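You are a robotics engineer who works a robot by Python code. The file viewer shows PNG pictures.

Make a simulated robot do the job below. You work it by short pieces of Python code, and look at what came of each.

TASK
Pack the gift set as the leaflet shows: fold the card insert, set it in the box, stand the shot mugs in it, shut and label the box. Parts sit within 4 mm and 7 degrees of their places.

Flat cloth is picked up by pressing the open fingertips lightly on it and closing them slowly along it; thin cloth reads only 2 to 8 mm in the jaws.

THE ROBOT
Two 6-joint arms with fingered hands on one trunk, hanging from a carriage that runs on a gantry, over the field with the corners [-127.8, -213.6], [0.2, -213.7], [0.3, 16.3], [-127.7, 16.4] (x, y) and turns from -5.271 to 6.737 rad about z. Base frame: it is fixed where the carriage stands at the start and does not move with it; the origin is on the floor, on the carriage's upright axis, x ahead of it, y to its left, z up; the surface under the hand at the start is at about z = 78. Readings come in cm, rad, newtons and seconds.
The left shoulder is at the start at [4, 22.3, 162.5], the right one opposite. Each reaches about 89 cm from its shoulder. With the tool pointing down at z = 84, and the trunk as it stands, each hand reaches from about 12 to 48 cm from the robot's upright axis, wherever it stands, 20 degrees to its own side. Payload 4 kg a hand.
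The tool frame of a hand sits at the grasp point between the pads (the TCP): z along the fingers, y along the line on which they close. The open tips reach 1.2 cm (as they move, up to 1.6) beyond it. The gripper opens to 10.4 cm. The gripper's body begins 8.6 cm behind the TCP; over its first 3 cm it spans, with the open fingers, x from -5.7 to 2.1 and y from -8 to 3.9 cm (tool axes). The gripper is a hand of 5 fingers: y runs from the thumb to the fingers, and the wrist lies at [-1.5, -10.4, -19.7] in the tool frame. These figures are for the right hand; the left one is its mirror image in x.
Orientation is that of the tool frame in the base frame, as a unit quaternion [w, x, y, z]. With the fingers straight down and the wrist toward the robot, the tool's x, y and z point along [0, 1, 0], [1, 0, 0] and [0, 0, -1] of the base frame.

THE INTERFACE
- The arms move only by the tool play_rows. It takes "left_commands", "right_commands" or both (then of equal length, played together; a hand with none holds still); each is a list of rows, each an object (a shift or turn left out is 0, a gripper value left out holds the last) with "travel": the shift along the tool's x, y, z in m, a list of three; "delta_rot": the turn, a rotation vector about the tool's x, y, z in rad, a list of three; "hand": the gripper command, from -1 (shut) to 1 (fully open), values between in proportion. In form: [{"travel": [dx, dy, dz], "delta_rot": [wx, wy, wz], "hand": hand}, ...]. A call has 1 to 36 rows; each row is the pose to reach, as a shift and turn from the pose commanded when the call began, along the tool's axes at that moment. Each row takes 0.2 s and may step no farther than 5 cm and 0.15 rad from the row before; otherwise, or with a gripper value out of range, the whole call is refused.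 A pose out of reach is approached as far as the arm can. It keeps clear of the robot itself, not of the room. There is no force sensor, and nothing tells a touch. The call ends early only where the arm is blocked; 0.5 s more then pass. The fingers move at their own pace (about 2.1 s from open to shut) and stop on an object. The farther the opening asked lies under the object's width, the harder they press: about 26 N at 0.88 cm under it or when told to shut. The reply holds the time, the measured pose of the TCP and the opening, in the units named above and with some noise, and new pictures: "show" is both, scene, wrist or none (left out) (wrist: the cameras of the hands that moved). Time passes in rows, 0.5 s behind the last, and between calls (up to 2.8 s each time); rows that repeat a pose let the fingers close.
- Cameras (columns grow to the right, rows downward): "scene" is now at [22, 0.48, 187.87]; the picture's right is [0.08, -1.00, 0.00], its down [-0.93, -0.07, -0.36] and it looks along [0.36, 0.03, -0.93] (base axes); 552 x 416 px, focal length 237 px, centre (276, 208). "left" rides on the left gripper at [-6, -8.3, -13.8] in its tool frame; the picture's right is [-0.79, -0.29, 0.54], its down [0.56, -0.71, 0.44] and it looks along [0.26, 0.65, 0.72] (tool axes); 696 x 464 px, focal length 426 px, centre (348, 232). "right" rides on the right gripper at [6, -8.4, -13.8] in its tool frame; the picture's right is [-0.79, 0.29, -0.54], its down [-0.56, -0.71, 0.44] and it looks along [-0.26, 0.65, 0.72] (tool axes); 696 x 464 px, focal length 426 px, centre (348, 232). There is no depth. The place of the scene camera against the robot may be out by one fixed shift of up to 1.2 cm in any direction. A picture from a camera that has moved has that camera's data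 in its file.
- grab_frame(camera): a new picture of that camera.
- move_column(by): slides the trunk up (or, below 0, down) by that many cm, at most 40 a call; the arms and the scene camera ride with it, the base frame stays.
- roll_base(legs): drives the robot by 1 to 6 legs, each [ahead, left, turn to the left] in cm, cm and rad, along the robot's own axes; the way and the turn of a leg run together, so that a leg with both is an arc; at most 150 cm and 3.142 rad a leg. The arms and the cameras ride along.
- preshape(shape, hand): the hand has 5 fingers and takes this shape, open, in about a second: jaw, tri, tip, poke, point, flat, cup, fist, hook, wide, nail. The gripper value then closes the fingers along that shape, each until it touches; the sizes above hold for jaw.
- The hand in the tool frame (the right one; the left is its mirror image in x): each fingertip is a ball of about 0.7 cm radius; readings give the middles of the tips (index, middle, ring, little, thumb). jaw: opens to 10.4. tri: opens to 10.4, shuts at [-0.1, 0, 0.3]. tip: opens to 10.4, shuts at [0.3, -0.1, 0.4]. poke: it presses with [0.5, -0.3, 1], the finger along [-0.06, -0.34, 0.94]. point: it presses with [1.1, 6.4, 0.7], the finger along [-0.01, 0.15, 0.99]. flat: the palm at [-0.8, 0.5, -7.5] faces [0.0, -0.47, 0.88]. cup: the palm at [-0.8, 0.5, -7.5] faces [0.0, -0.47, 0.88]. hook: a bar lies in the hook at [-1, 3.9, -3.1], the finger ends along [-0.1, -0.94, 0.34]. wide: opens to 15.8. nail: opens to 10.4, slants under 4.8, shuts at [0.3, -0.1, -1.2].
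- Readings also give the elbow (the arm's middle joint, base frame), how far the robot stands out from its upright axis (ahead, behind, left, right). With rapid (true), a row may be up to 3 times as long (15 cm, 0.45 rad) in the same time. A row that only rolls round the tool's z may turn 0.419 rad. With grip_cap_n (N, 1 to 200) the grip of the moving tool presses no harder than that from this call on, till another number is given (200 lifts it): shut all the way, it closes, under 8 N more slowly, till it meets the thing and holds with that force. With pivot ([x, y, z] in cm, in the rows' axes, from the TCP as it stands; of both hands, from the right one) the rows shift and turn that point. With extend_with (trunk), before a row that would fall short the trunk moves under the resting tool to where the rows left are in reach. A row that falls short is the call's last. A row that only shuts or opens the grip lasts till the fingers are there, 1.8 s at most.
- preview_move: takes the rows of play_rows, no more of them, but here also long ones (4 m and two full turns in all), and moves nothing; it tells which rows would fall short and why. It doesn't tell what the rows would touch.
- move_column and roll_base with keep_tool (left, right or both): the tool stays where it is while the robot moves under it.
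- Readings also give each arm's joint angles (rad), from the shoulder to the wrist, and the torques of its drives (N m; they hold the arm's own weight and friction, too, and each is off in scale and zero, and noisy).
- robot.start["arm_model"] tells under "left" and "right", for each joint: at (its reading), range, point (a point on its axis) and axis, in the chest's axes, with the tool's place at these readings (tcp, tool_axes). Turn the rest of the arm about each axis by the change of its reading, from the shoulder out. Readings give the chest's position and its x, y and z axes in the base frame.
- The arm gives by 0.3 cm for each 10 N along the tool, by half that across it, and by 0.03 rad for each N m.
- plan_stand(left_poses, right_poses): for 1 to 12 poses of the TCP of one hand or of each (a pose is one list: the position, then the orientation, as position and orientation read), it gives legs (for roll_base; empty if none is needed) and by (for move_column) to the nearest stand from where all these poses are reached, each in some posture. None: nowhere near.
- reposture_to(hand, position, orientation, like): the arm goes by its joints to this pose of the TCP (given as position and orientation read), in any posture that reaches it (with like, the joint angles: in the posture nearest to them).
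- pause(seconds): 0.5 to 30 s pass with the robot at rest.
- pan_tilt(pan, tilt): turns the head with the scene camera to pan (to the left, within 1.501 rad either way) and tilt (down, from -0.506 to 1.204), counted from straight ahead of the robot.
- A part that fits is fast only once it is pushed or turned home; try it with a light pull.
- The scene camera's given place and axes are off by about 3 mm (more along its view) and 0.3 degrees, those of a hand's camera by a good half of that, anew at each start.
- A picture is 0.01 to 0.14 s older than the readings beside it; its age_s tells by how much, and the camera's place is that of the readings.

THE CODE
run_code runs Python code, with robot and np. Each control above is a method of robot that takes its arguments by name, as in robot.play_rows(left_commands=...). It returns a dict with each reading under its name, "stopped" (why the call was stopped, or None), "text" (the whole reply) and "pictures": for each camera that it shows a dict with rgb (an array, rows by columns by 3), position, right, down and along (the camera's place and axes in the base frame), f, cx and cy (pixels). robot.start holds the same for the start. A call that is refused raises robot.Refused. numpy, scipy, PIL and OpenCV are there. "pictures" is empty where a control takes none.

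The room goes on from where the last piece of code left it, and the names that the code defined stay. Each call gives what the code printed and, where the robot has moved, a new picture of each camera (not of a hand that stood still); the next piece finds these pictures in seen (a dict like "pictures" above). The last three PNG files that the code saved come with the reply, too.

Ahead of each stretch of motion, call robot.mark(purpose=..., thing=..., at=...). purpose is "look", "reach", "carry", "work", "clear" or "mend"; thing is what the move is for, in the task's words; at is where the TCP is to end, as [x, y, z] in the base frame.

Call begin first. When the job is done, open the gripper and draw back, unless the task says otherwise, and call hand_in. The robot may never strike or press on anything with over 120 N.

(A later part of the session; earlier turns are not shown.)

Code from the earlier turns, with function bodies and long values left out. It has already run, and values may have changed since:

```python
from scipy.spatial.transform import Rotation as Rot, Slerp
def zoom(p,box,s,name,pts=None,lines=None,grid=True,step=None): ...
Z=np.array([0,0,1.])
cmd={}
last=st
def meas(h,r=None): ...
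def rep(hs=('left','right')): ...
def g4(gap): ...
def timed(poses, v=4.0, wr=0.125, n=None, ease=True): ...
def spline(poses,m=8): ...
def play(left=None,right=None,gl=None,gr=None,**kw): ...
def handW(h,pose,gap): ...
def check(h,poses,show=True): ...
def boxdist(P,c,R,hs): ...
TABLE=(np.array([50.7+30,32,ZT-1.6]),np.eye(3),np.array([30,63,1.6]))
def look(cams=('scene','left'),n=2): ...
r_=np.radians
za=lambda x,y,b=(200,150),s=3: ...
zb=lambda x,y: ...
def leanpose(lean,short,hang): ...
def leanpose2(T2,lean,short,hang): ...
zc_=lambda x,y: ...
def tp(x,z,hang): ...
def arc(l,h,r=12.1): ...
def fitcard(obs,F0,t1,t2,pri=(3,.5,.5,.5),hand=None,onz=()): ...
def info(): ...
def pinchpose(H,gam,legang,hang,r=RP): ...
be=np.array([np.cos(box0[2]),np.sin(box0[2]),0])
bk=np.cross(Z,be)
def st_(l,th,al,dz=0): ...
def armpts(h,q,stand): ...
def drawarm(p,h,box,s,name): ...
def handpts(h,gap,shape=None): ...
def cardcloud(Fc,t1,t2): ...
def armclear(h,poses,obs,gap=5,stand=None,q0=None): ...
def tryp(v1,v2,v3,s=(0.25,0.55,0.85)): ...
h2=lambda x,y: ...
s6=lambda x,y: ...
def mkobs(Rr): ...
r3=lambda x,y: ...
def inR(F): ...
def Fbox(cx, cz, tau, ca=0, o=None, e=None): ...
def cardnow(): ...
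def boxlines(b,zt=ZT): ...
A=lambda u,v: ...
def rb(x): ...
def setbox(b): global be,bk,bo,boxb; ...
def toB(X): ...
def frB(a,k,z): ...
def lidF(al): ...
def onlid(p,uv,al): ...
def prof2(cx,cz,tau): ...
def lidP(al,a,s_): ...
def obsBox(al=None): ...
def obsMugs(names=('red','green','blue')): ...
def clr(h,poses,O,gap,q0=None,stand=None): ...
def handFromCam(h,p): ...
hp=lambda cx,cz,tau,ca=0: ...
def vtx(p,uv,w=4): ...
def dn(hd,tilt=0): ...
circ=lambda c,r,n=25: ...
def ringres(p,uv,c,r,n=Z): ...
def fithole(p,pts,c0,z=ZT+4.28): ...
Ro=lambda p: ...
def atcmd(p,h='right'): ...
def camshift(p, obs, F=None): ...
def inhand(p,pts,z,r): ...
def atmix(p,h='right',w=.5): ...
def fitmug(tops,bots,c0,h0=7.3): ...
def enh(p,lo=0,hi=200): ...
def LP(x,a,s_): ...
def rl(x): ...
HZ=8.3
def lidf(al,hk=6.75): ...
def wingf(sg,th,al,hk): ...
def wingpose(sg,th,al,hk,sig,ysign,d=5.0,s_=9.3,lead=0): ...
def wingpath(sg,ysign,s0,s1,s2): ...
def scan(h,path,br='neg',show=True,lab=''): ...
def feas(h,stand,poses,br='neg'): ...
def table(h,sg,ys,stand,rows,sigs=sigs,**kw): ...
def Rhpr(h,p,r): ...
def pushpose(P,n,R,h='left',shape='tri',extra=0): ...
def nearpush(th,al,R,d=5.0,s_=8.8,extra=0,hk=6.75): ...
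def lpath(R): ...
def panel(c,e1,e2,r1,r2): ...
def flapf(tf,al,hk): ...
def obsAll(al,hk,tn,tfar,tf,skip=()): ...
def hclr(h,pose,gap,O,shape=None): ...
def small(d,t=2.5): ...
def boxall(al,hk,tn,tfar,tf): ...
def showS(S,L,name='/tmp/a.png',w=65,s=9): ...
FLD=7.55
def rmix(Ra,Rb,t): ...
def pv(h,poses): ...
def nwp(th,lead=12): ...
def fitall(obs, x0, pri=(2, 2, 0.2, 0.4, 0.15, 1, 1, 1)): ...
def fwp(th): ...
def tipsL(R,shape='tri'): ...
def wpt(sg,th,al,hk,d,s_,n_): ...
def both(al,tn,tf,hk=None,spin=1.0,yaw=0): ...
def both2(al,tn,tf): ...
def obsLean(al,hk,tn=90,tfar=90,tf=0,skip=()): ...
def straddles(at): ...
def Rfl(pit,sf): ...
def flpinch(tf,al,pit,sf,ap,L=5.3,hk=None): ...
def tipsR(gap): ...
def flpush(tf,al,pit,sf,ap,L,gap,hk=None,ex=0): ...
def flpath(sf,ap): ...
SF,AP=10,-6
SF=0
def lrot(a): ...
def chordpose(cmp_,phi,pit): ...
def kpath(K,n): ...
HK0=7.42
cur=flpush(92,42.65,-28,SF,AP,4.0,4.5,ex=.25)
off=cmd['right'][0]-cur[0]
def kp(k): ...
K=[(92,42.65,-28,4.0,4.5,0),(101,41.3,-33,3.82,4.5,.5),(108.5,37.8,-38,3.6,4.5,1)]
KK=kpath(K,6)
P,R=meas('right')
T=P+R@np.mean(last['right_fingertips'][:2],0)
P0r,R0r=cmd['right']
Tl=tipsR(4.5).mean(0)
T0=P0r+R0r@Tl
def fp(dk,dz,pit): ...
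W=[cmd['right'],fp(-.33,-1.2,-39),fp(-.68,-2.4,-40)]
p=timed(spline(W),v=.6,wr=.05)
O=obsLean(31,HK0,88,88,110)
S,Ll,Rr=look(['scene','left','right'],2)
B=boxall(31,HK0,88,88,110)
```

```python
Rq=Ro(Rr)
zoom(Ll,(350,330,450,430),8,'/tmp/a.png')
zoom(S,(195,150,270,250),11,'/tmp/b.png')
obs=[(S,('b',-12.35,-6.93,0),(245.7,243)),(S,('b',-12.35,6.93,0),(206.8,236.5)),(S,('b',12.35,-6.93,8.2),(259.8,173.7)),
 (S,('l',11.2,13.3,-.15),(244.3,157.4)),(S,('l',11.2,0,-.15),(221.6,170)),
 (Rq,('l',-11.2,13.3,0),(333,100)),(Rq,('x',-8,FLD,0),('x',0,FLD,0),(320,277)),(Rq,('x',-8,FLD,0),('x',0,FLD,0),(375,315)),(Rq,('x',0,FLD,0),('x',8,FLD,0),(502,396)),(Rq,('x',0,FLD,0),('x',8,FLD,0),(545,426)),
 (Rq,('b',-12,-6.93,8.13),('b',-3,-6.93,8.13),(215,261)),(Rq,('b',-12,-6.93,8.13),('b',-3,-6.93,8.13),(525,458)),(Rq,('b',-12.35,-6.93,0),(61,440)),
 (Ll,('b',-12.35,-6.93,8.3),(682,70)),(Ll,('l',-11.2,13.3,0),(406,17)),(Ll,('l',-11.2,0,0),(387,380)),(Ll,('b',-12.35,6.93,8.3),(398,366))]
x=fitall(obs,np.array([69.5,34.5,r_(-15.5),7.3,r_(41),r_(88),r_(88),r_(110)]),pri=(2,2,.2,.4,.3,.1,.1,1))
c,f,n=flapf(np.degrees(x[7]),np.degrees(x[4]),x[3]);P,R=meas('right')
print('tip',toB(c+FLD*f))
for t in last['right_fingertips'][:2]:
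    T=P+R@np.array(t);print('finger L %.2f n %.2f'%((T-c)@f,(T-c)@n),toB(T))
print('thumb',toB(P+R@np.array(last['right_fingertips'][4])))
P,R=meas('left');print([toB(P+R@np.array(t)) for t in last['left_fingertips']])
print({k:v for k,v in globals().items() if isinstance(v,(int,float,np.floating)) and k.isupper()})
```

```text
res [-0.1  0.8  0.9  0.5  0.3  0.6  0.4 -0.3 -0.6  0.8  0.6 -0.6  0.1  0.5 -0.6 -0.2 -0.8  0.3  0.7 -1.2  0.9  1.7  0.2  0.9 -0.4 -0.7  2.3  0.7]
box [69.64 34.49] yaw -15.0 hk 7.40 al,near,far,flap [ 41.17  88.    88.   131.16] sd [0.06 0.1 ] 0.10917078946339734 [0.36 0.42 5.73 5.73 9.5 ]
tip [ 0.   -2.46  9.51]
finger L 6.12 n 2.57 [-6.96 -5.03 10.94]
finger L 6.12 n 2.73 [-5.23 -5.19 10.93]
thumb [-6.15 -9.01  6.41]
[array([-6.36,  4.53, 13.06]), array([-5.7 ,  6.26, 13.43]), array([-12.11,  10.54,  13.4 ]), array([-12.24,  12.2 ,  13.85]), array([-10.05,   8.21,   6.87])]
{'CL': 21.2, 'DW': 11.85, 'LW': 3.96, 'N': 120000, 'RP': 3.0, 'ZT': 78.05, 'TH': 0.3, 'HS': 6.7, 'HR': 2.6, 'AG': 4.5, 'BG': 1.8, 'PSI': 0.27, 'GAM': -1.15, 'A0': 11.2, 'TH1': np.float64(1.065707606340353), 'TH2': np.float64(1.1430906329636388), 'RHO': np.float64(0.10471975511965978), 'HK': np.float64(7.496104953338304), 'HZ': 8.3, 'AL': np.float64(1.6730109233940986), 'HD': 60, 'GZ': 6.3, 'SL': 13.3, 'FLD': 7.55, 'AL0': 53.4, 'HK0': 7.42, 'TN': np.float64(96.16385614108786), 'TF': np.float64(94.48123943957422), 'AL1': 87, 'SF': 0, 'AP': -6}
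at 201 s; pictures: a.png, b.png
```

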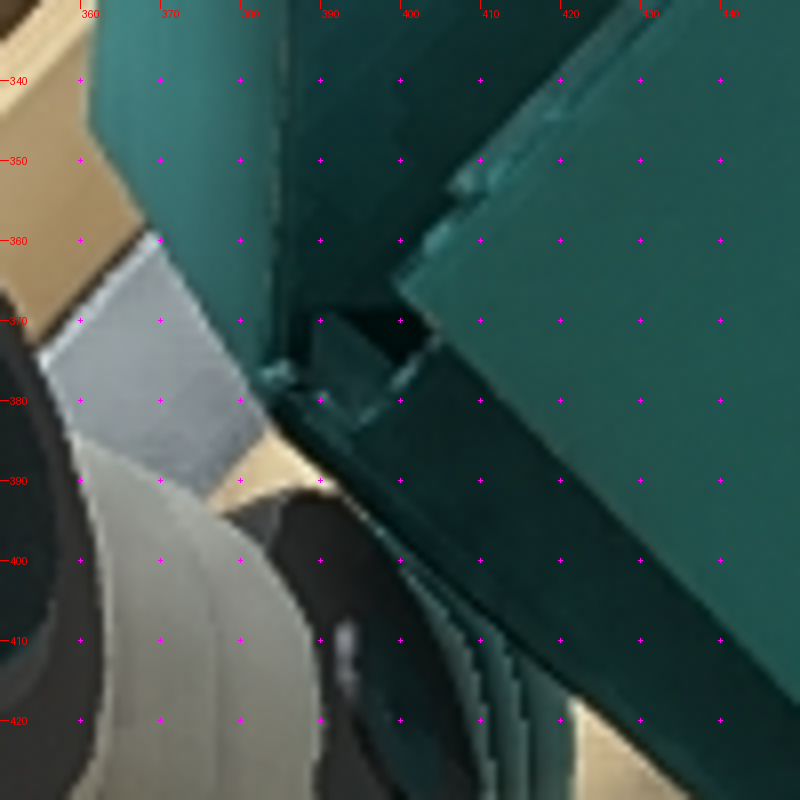

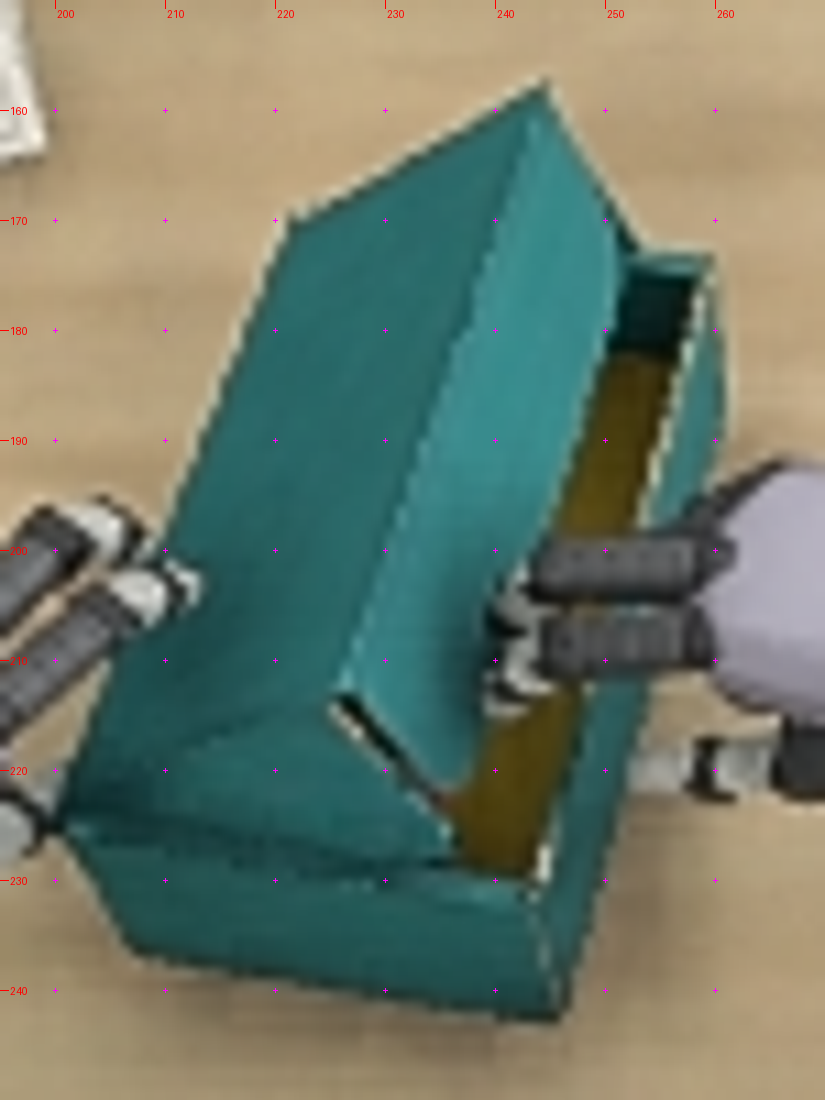

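```python
HK0=7.40
Pl0,Rl0=cmd['left']
def tipsL(g):
    t=(g-6.7)/3.7;return np.array([-.9,4.05,.42])*(1-t)+np.array([-1.1,5.8,.3])*t,np.array([0,-4.08,.3])*(1-t)+np.array([0,-6,.2])*t
def RO(ax,a):return Rot.from_rotvec(np.array(ax)*r_(a)).as_matrix()
th0=Pl0+Rl0@tipsL(6.7)[1];print('thumb cmd',toB(th0))
def lpose(g,rho,dk=0,dz=0,da=0,psi=0):
    R=RO(be,rho)@RO(Z,psi)@Rl0;return th0+dk*bk+dz*Z+da*be-R@tipsL(g)[1],R
def lidal(T,r=.87):
    d=T-frB(0,HK0+.15,HZ);k=-(d@bk);z=d[2];rr=np.hypot(k,z);return np.degrees(np.arctan2(z,k)-np.arcsin(r/rr)),np.sqrt(rr*rr-r*r)
for g,rho,dk,dz in [(6.7,0,0,0),(8.5,3,0,0),(10.2,6,0,0),(10.2,10,.1,0),(10.2,15,.3,0),(10.2,20,.5,0),(10.2,25,.7,0),(10.2,15,.2,-.8),(10.2,18,.3,-1.2)]:
    ps=lpose(g,rho,dk,dz);T=ps[0]+ps[1]@tipsL(g)[0];al,s_=lidal(T)
    O=obsLean(min(al,41),HK0,88,88,110);L=handpts('left',g);Pw=L[:,:3]@ps[1].T+ps[0]
    d={q:boxdist(Pw,*O[q])-L[:,3] for q in('lid','back','near','nw','table')}
    print(g,rho,dk,dz,'index',toB(T),'al %.1f s %.1f'%(al,s_),{q:(round(float(v.min()),1),int(v.argmin())) for q,v in d.items()},'thumb-back',np.round(d['back'][30:35],1))
W=[lpose(6.7,0),lpose(10.2,6),lpose(10.2,15,.3),lpose(10.2,25,.7)]
check('left',timed(spline(W),v=1,wr=.05))
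```

```text
thumb cmd [-9.73  8.02  6.73]
6.7 0 0 0 index [-6.04  4.23 12.97] al 45.8 s 5.7 {'lid': (0.2, 33), 'back': (-0.3, 34), 'near': (0.6, 33), 'nw': (3.1, 2), 'table': (6.0, 34)} thumb-back [ 3.   1.2 -0.1 -0.2 -0.3]
8.5 3 0 0 index [-5.22  3.1  14.13] al 45.8 s 7.3 {'lid': (-0.0, 32), 'back': (-0.3, 33), 'near': (0.5, 32), 'nw': (3.0, 31), 'table': (6.0, 34)} thumb-back [ 3.1  1.3 -0.2 -0.3 -0.3]
10.2 6 0 0 index [-4.45  1.89 15.11] al 44.7 s 8.8 {'lid': (-0.2, 32), 'back': (-0.5, 33), 'near': (0.4, 32), 'nw': (2.4, 31), 'table': (6.0, 34)} thumb-back [ 3.3  1.5 -0.1 -0.5 -0.3]
10.2 10 0.1 0 index [-4.45  1.42 14.67] al 40.4 s 8.8 {'lid': (-0.2, 32), 'back': (-0.5, 33), 'near': (0.4, 32), 'nw': (2.3, 31), 'table': (6.0, 34)} thumb-back [ 3.2  1.4 -0.1 -0.5 -0.2]
10.2 15 0.3 0 index [-4.45  0.96 14.05] al 35.4 s 8.7 {'lid': (-0.3, 32), 'back': (-0.4, 33), 'near': (0.4, 32), 'nw': (2.4, 31), 'table': (6.0, 34)} thumb-back [ 3.2  1.4 -0.2 -0.4 -0. ]
10.2 20 0.5 0 index [-4.45  0.54 13.38] al 30.2 s 8.6 {'lid': (-0.3, 32), 'back': (-0.3, 33), 'near': (0.3, 32), 'nw': (2.4, 31), 'table': (6.0, 34)} thumb-back [ 3.1  1.3 -0.2 -0.3  0.2]
10.2 25 0.7 0 index [-4.45  0.2  12.66] al 24.8 s 8.5 {'lid': (-0.3, 32), 'back': (-0.2, 32), 'near': (0.3, 32), 'nw': (2.5, 31), 'table': (6.0, 34)} thumb-back [ 3.   1.2 -0.2 -0.2  0.4]
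10.2 15 0.2 -0.8 index [-4.45  0.86 13.25] al 30.5 s 8.3 {'lid': (-0.4, 32), 'back': (-0.8, 32), 'near': (-0.0, 32), 'nw': (2.5, 31), 'table': (5.2, 34)} thumb-back [ 2.5  0.6 -0.8 -0.4 -0. ]
10.2 18 0.3 -1.2 index [-4.45  0.58 12.46] al 24.7 s 8.1 {'lid': (-0.3, 32), 'back': (-0.7, 32), 'near': (-0.0, 32), 'nw': (2.6, 31), 'table': (4.8, 34)} thumb-back [ 2.2  0.3 -0.7 -0.3  0.1]
left rows 11 fail -1 margin 0.18 maxstep 0.11 qend [ 0.65 -0.22  0.97  1.19 -0.98 -2.01]
at 201 s; pictures: none, as the robot has not moved
```

```python
KL=[(6.7,0,0),(7.3,1.2,.03),(8.1,3,.06),(8.9,5,.1),(9.4,7.5,.15),(9.5,10.3,.23),(9.5,13.2,.32),(9.5,16.1,.42),(9.5,19,.52),(9.5,21.6,.62),(9.5,23.6,.69),(9.5,24.6,.73)][1:]
pl=[lpose(*k) for k in KL]
print([round(lidal(ps[0]+ps[1]@tipsL(k[0])[0])[0],1) for k,ps in zip(KL,pl)])
P0r,R0r=cmd['right'];T0=P0r+R0r@Tl
fr=[0,0,0,0,0,.08,.27,.5,.73,.91,1]
p=[fp(-.5*t,-1.45*t,-40-2*t) for t in fr]
O=obsLean(29,HK0,88,88,110);print([hclr('right',ps,4.5,{q:O[q] for q in('front',)})['front'] for ps in p],armclear('right',p,[TABLE],4.5)[-1])
if check('right',p) and check('left',pl) and pv('left',pl):
    robot.mark(purpose='work',thing='lid and its flap',at=[float(x) for x in pl[-1][0]])
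    ok=play(left=pl,right=p,gl=[g4(k[0]) for k in KL],tol=1.8)
rep()
S,Ll,Rr=look(['scene','left','right'],2)
B=boxall(28,HK0,88,88,110)
showS(S,B,'/tmp/a.png')
zoom(Ll,(0,0,696,464),1.6,'/tmp/b.png',lines=B)
zoom(Ro(Rr),(100,60,620,464),2.2,'/tmp/c.png',lines=B)
print(last['left_fingertips'],last['right_fingertips'])
```

```text
[np.float64(46.0), np.float64(45.5), np.float64(44.6), np.float64(42.6), np.float64(39.8), np.float64(36.7), np.float64(33.6), np.float64(30.5), np.float64(27.7), np.float64(25.5), np.float64(24.4)]
[1.2, 1.2, 1.2, 1.2, 1.2, 1.2, 1.4, 1.5, 1.3, 1.0, 0.9] 4.097005943237841
right rows 11 fail -1 margin 0.65 maxstep 0.01 qend [ 0.26  0.25  1.43  1.6  -0.9  -1.33]
left rows 11 fail -1 margin 0.19 maxstep 0.09 qend [ 0.66 -0.21  0.96  1.21 -0.99 -2.02]
preview left 11 every row is in reach
t 203.7 stand [ -0.17  16.18   0.47 127.1 ]
left [63.89 41.37 88.52] z [ 0.79 -0.15 -0.59] y [ 0.29 -0.76  0.58] gap 9.19 q [ 0.65 -0.21  0.97  1.21 -0.99 -2.  ] err [-0.07  0.1   0.43] [-0.01, -0.005, 0.003]
right [61.62 28.51 85.36] z [ 0.19  0.71 -0.67] y [0.17 0.65 0.74] gap 4.5 q [ 0.26  0.26  1.44  1.6  -0.9  -1.33] err [ 0.01 -0.16  0.05] [-0.006, -0.007, 0.004]
[[-1.14, 5.54, 0.44], [0.99, 5.59, 0.36], [2.58, -0.68, -5.51], [4.13, -1.0, -6.19], [-0.06, -5.14, 0.39]] [[0.75, 2.85, 0.27], [-1.0, 2.94, 0.32], [-2.6, -0.58, -5.55], [-4.11, -0.99, -6.17], [-0.03, -3.04, 0.3]]
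at 204 s; pictures: scene, right, left, a.png, b.png, c.png
```

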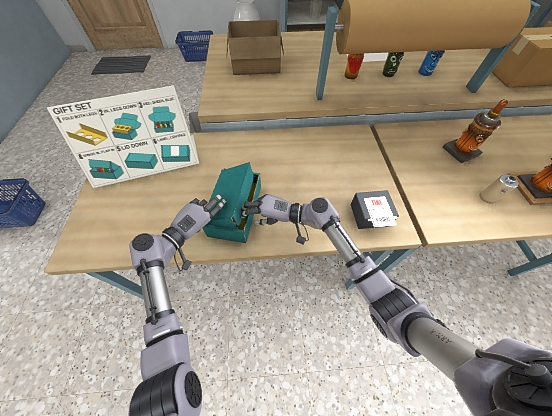

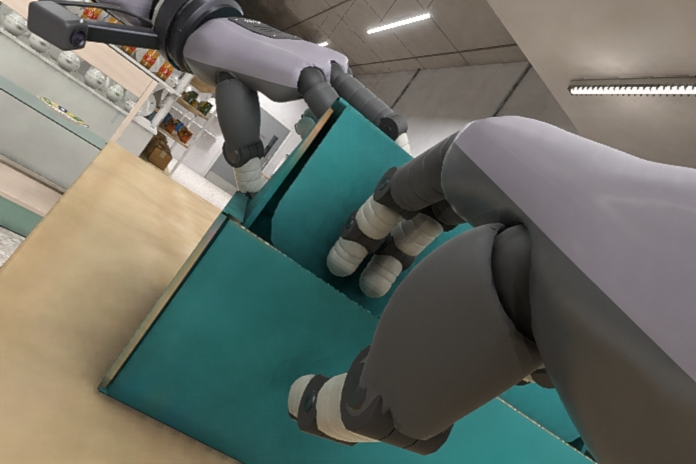

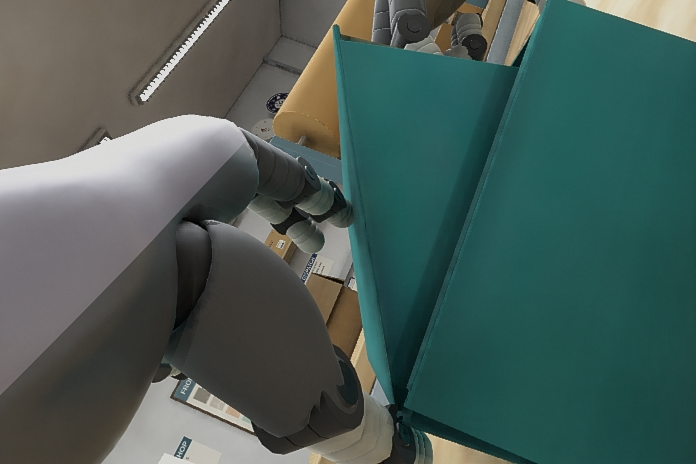

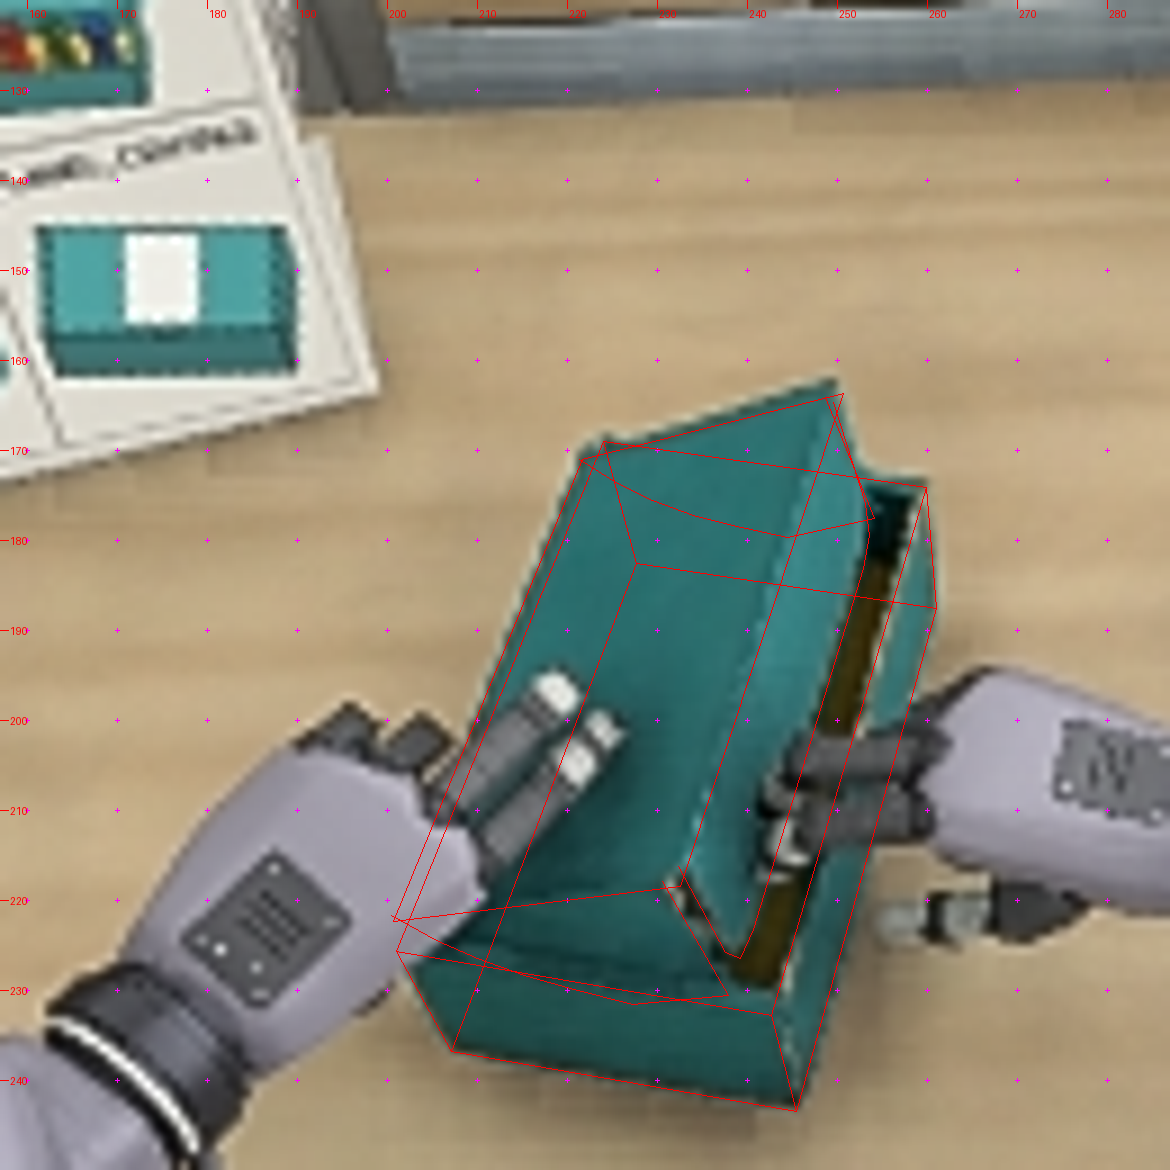

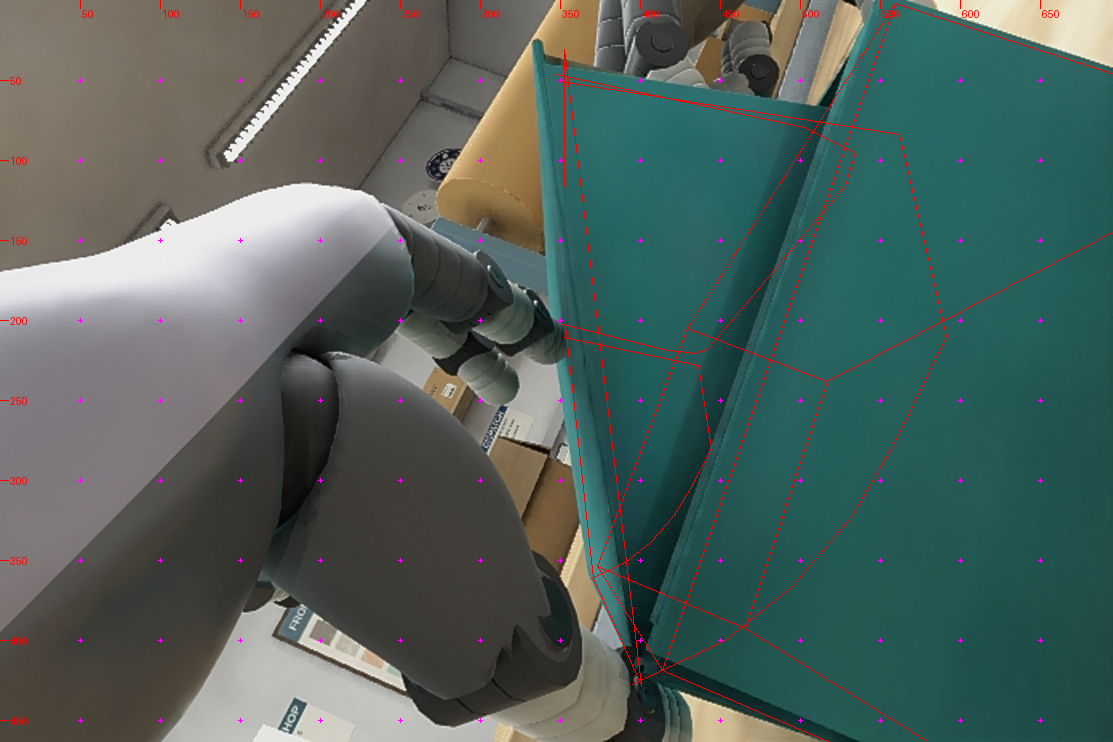

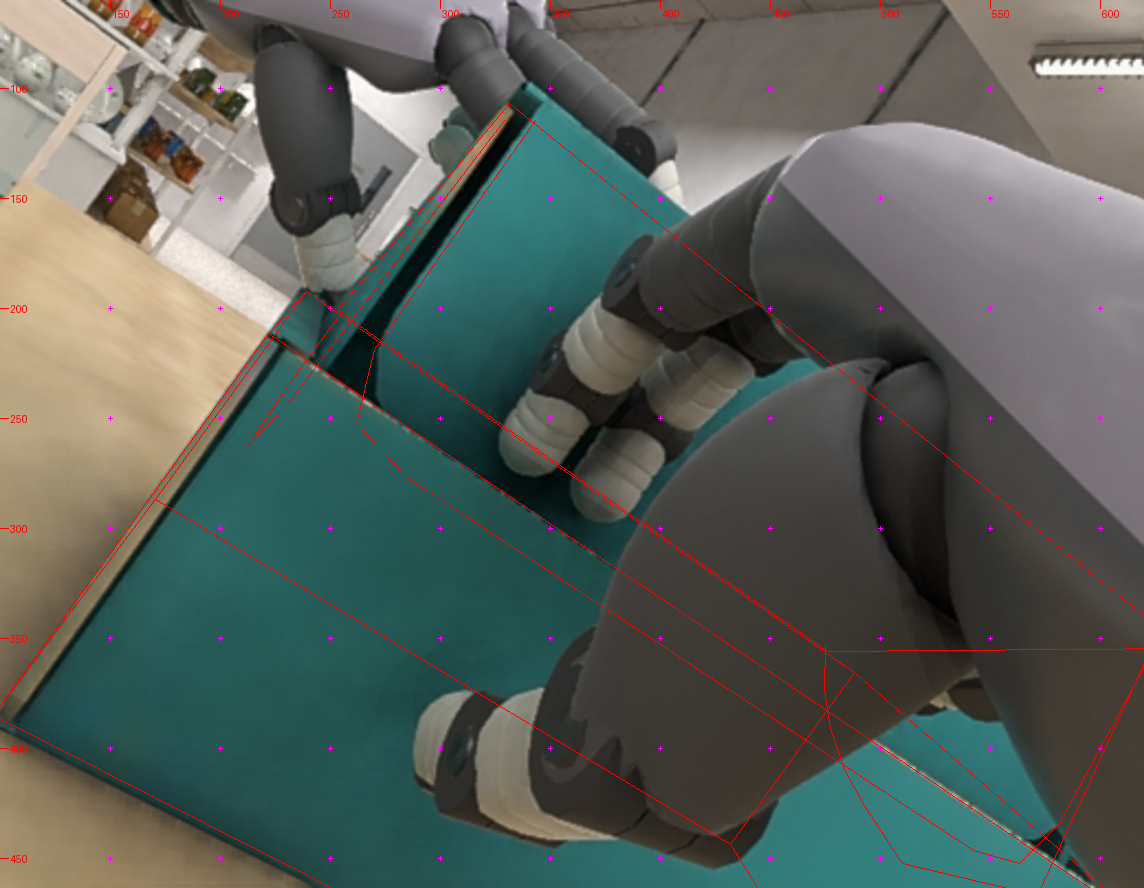

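```python
Rq=Ro(Rr)
zoom(Ll,(350,364,450,464),8,'/tmp/a.png')
zoom(S,(195,150,270,250),11,'/tmp/b.png')
zoom(Rr,(200,150,320,270),8,'/tmp/c.png')
obs=[(S,('b',-12.35,-6.93,0),(245.8,243)),(S,('b',-12.35,6.93,0),(207,236.5)),(S,('b',12.35,-6.93,8.2),(259.8,173.7)),
 (S,('l',11.2,13.3,-.15),(249.8,162)),(S,('l',11.2,0,-.15),(221.8,169.8)),
 (Rq,('l',-11.2,13.3,0),(340,99)),
 (Rq,('b',-12,-6.93,8.13),('b',-3,-6.93,8.13),(245,227)),(Rq,('b',-12,-6.93,8.13),('b',-3,-6.93,8.13),(550,432)),(Rq,('b',-12.35,-6.93,0),(98,389)),
 (Ll,('l',-11.2,13.3,0),(335,26)),(Ll,('b',-12.35,6.93,8.3),(405,406))]
x=fitall(obs,np.array([69.6,34.5,r_(-15),7.3,r_(30),r_(88),r_(88),r_(110)]),pri=(2,2,.2,.4,.3,.1,.1,.1))
P,R=meas('right');print([toB(P+R@np.array(t)) for t in last['right_fingertips']])
P,R=meas('left');print([toB(P+R@np.array(t)) for t in last['left_fingertips']])
```

```text
res [ 0.5  0.4  1.2  0.4  0.4  0.2  0.3 -0.3 -0.1  1.1  0.6 -0.6 -0.3 -0.3  0.2 -0.   0.6  0.8  2.   1.5]
box [69.7  34.36] yaw -14.7 hk 7.24 al,near,far,flap [ 30.38  88.    88.   110.  ] sd [0.06 0.1 ] 0.14381191707234287 [0.37 0.43 5.73 5.73 5.73]
[array([-7.09, -5.59,  9.23]), array([-5.34, -5.5 ,  9.28]), array([ -3.77, -12.21,  10.63]), array([ -2.26, -12.95,  10.76]), array([-6.28, -9.53,  4.86])]
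[array([-4.82,  0.82, 12.81]), array([-4.09,  2.39, 14.06]), array([-11.21,   7.39,  14.78]), array([-11.35,   8.73,  15.85]), array([-9.55,  8.66,  7.21])]
at 204 s; pictures: a.png, b.png, c.png
```

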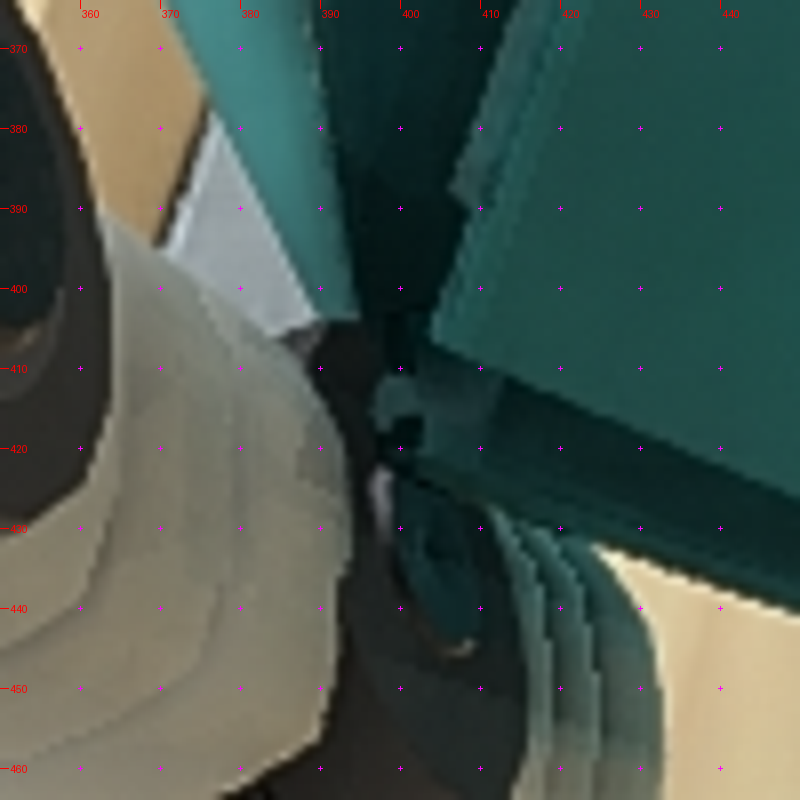

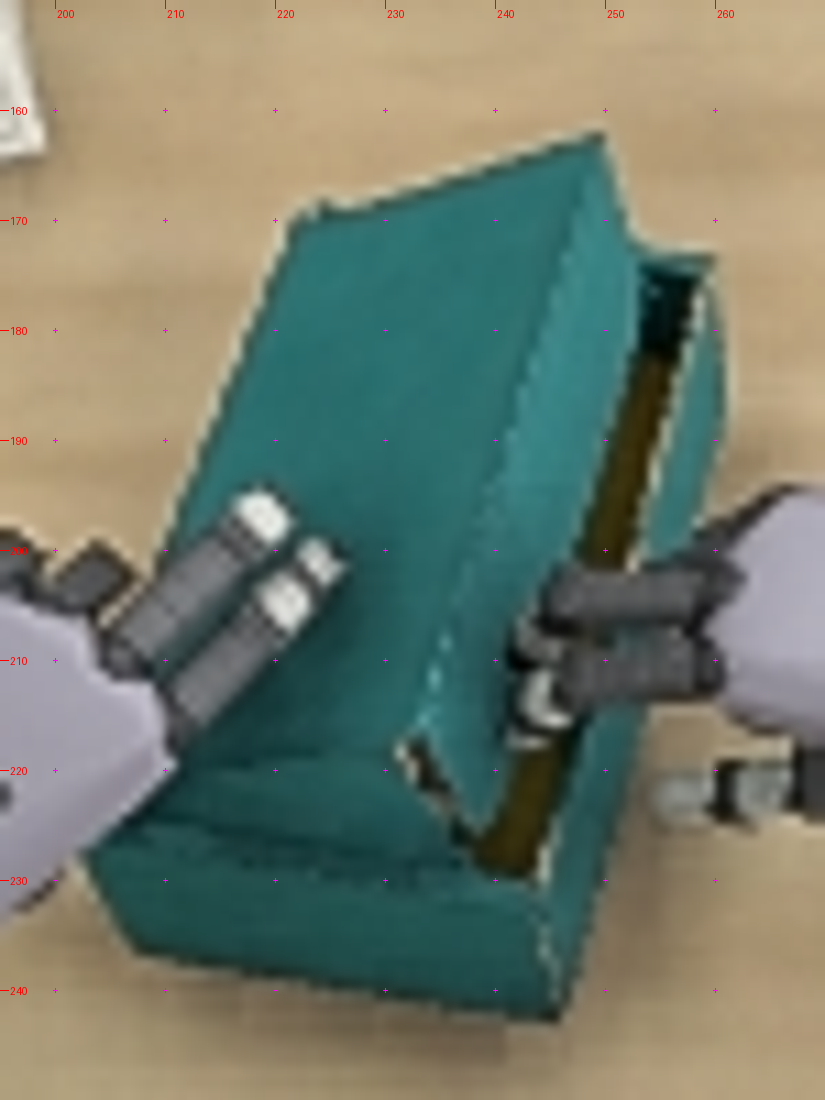

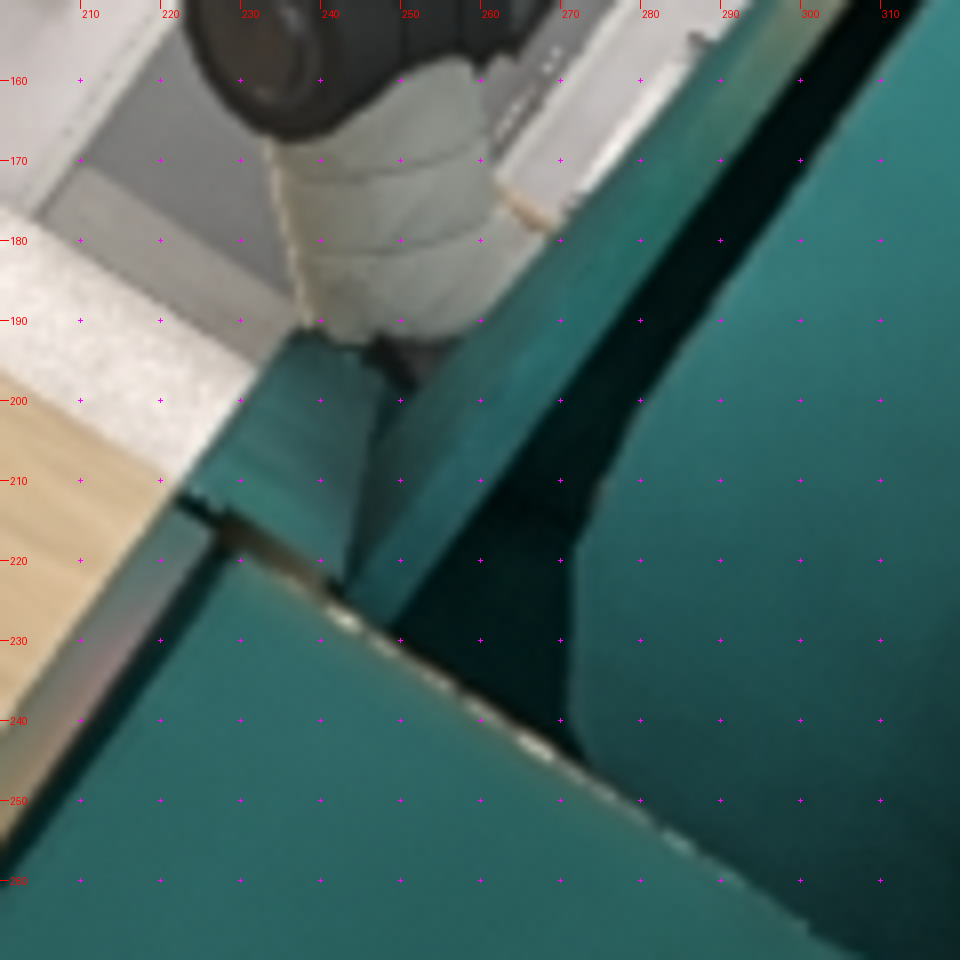

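```python
HK0=7.24
def rtf(af,fk,fz,tk,tz):
    dk,dz=fk-tk,fz-tz;sep=np.hypot(dk,dz);g=(sep-1.5)/.99;pit=-np.degrees(np.arctan2(dk,dz))+1.2;R=Rfl(pit,0)
    return (frB(af,fk,fz)-R@tipsR(g).mean(0),R),g
T0b=toB(cmd['right'][0]+cmd['right'][1]@Tl);print(T0b,toB(cmd['right'][0]+cmd['right'][1]@np.array([0,-3.03,.25])))
a0,k0,z0=T0b
K=[(a0,k0,z0,k0-4.07,z0-4.35),(a0,k0-.08,z0+.03,k0-4.15,z0-4.32),(a0,k0-.3,z0+.08,k0-4.37,z0-4.27),(a0,k0-.65,z0+.17,k0-4.7,z0-4.2),(a0,k0-1.1,z0+.3,k0-5.1,z0-4.1),(a0-.1,k0-1.7,z0+.7,k0-5.5,z0-4.0),
 (-6.8,-7.5,11.2,-11.1,5.4),(-7.6,-7.3,12.8,-10.8,5.9),(-8.3,-6.6,14.2,-10.3,6.2),(-8.8,-5.5,14.8,-9.5,6.1),(-9,-4.5,14.7,-8.8,5.8),(-9,-4.0,14.4,-8.4,5.5)]
PG=[rtf(*k) for k in K];p=[x[0] for x in PG];G=[x[1] for x in PG]
print(p[0][0]-cmd['right'][0],Rot.from_matrix(p[0][1]@cmd['right'][1].T).as_rotvec(),np.round(G,1))
KL=[(9.5,25.8,.77),(9.5,28,.84),(9.5,30.3,.91),(9.5,32.2,.97),(9.5,33.2,1.0)]
pl=[lpose(*k) for k in KL]
O=obsLean(21.5,HK0,88,88,99)
Pl_,rl_=handW('left',pl[-1],9.5)
for ps,g in zip(p,G):
    Pr_,rr_=handW('right',ps,g);dd=(np.linalg.norm(Pr_[:,None]-Pl_[None],axis=2)-rr_[:,None]-rl_[None]).min()
    print(toB(ps[0]),hclr('right',ps,g,{q:O[q] for q in('front','flap','lid','near','table')}),'hands %.1f'%dd)
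print(armclear('right',p,[TABLE],6),armclear('left',pl,[TABLE],9.5))
check('right',p);check('left',pl);pv('right',p);pv('left',pl)
```

```text
[-6.28 -5.29  9.16] [-6.39 -9.4   4.85]
[ 0.01 -0.   -0.  ] [ 0.   -0.    0.01] [4.5 4.5 4.5 4.5 4.5 4.6 5.4 6.3 7.4 8.2 8.5 8.5]
[-6.37 -7.56  7.26] {'front': 1.0, 'flap': -0.8, 'lid': 1.4, 'near': 3.6, 'table': 4.1} hands 4.5
[-6.37 -7.64  7.29] {'front': 0.9, 'flap': -0.7, 'lid': 1.4, 'near': 3.6, 'table': 4.1} hands 4.6
[-6.37 -7.86  7.34] {'front': 0.8, 'flap': -0.6, 'lid': 1.5, 'near': 3.6, 'table': 4.2} hands 4.8
[-6.37 -8.2   7.42] {'front': 0.7, 'flap': -0.8, 'lid': 1.7, 'near': 3.6, 'table': 4.2} hands 5.1
[-6.37 -8.63  7.53] {'front': 0.7, 'flap': -0.3, 'lid': 2.0, 'near': 3.7, 'table': 4.3} hands 5.4
[-6.46 -9.14  7.77] {'front': 1.0, 'flap': 0.4, 'lid': 2.5, 'near': 3.7, 'table': 4.4} hands 5.8
[-6.87 -9.58  8.52] {'front': 2.4, 'flap': 1.2, 'lid': 2.4, 'near': 4.1, 'table': 4.7} hands 6.0
[-7.65 -9.33  9.54] {'front': 3.1, 'flap': 1.3, 'lid': 1.6, 'near': 4.6, 'table': 3.9} hands 5.6
[-8.32 -8.73 10.37] {'front': 2.6, 'flap': 1.1, 'lid': 1.2, 'near': 3.8, 'table': 3.9} hands 4.9
[-8.8  -7.77 10.62] {'front': 1.8, 'flap': 0.9, 'lid': 0.9, 'near': 2.8, 'table': 4.1} hands 4.0
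[-9.   -6.92 10.42] {'front': 1.1, 'flap': 0.9, 'lid': 0.7, 'near': 2.2, 'table': 4.4} hands 3.0
[-9.   -6.47 10.13] {'front': 0.7, 'flap': 0.8, 'lid': 0.6, 'near': 2.0, 'table': 4.3} hands 2.5
[3.54 3.57 3.62 3.68 3.77 3.88 4.4  3.68 3.71 3.9  4.13 4.04] [5.98 5.98 5.98 5.98 5.98]
right rows 12 fail -1 margin 0.65 maxstep 0.24 qend [ 0.24  0.26  1.35  2.07 -0.91 -1.71]
left rows 5 fail -1 margin 0.15 maxstep 0.03 qend [ 0.62 -0.25  1.01  1.08 -0.97 -2.08]
preview right 12 every row is in reach
preview left 5 every row is in reach
at 204 s; pictures: scene
```

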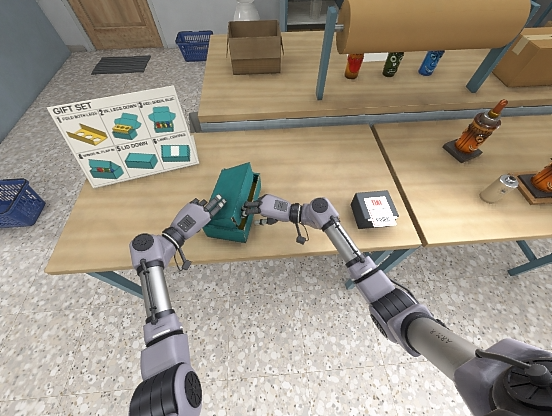

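```python
robot.mark(purpose='work',thing='lid and its flap',at=[float(x) for x in p[-1][0]])
ok=play(left=pl,right=p,gr=[g4(g) for g in G],tol=1.8)
rep()
S,Ll,Rr=look(['scene','left','right'],2)
B=boxall(21.5,HK0,88,88,99)
showS(S,B,'/tmp/a.png')
zoom(Ll,(0,0,696,464),1.6,'/tmp/b.png',lines=B)
zoom(Ro(Rr),(0,0,696,464),1.6,'/tmp/c.png',lines=B)
print(last['left_fingertips'],last['right_fingertips'])
```

```text
t 206.6 stand [ -0.15  16.22   0.47 127.09]
left [63.89 41.15 87.84] z [ 0.81 -0.06 -0.58] y [ 0.28 -0.84  0.47] gap 9.7 q [ 0.61 -0.25  1.03  1.09 -0.98 -2.07] err [-0.03  0.06  0.34] [-0.006, -0.002, 0.001]
right [59.4  30.28 88.33] z [ 0.23  0.88 -0.42] y [0.1  0.41 0.91] gap 8.5 q [ 0.24  0.26  1.35  2.07 -0.92 -1.71] err [ 0.04 -0.11  0.15] [-0.001, -0.009, 0.001]
[[-1.15, 5.42, 0.36], [0.99, 5.59, 0.36], [2.58, -0.68, -5.51], [4.13, -1.0, -6.19], [-0.04, -5.77, 0.15]] [[0.96, 4.92, 0.35], [-0.94, 4.92, 0.43], [-2.6, -0.58, -5.55], [-4.11, -0.99, -6.17], [0.01, -5.03, 0.31]]
at 207 s; pictures: scene, right, left, a.png, b.png, c.png
```

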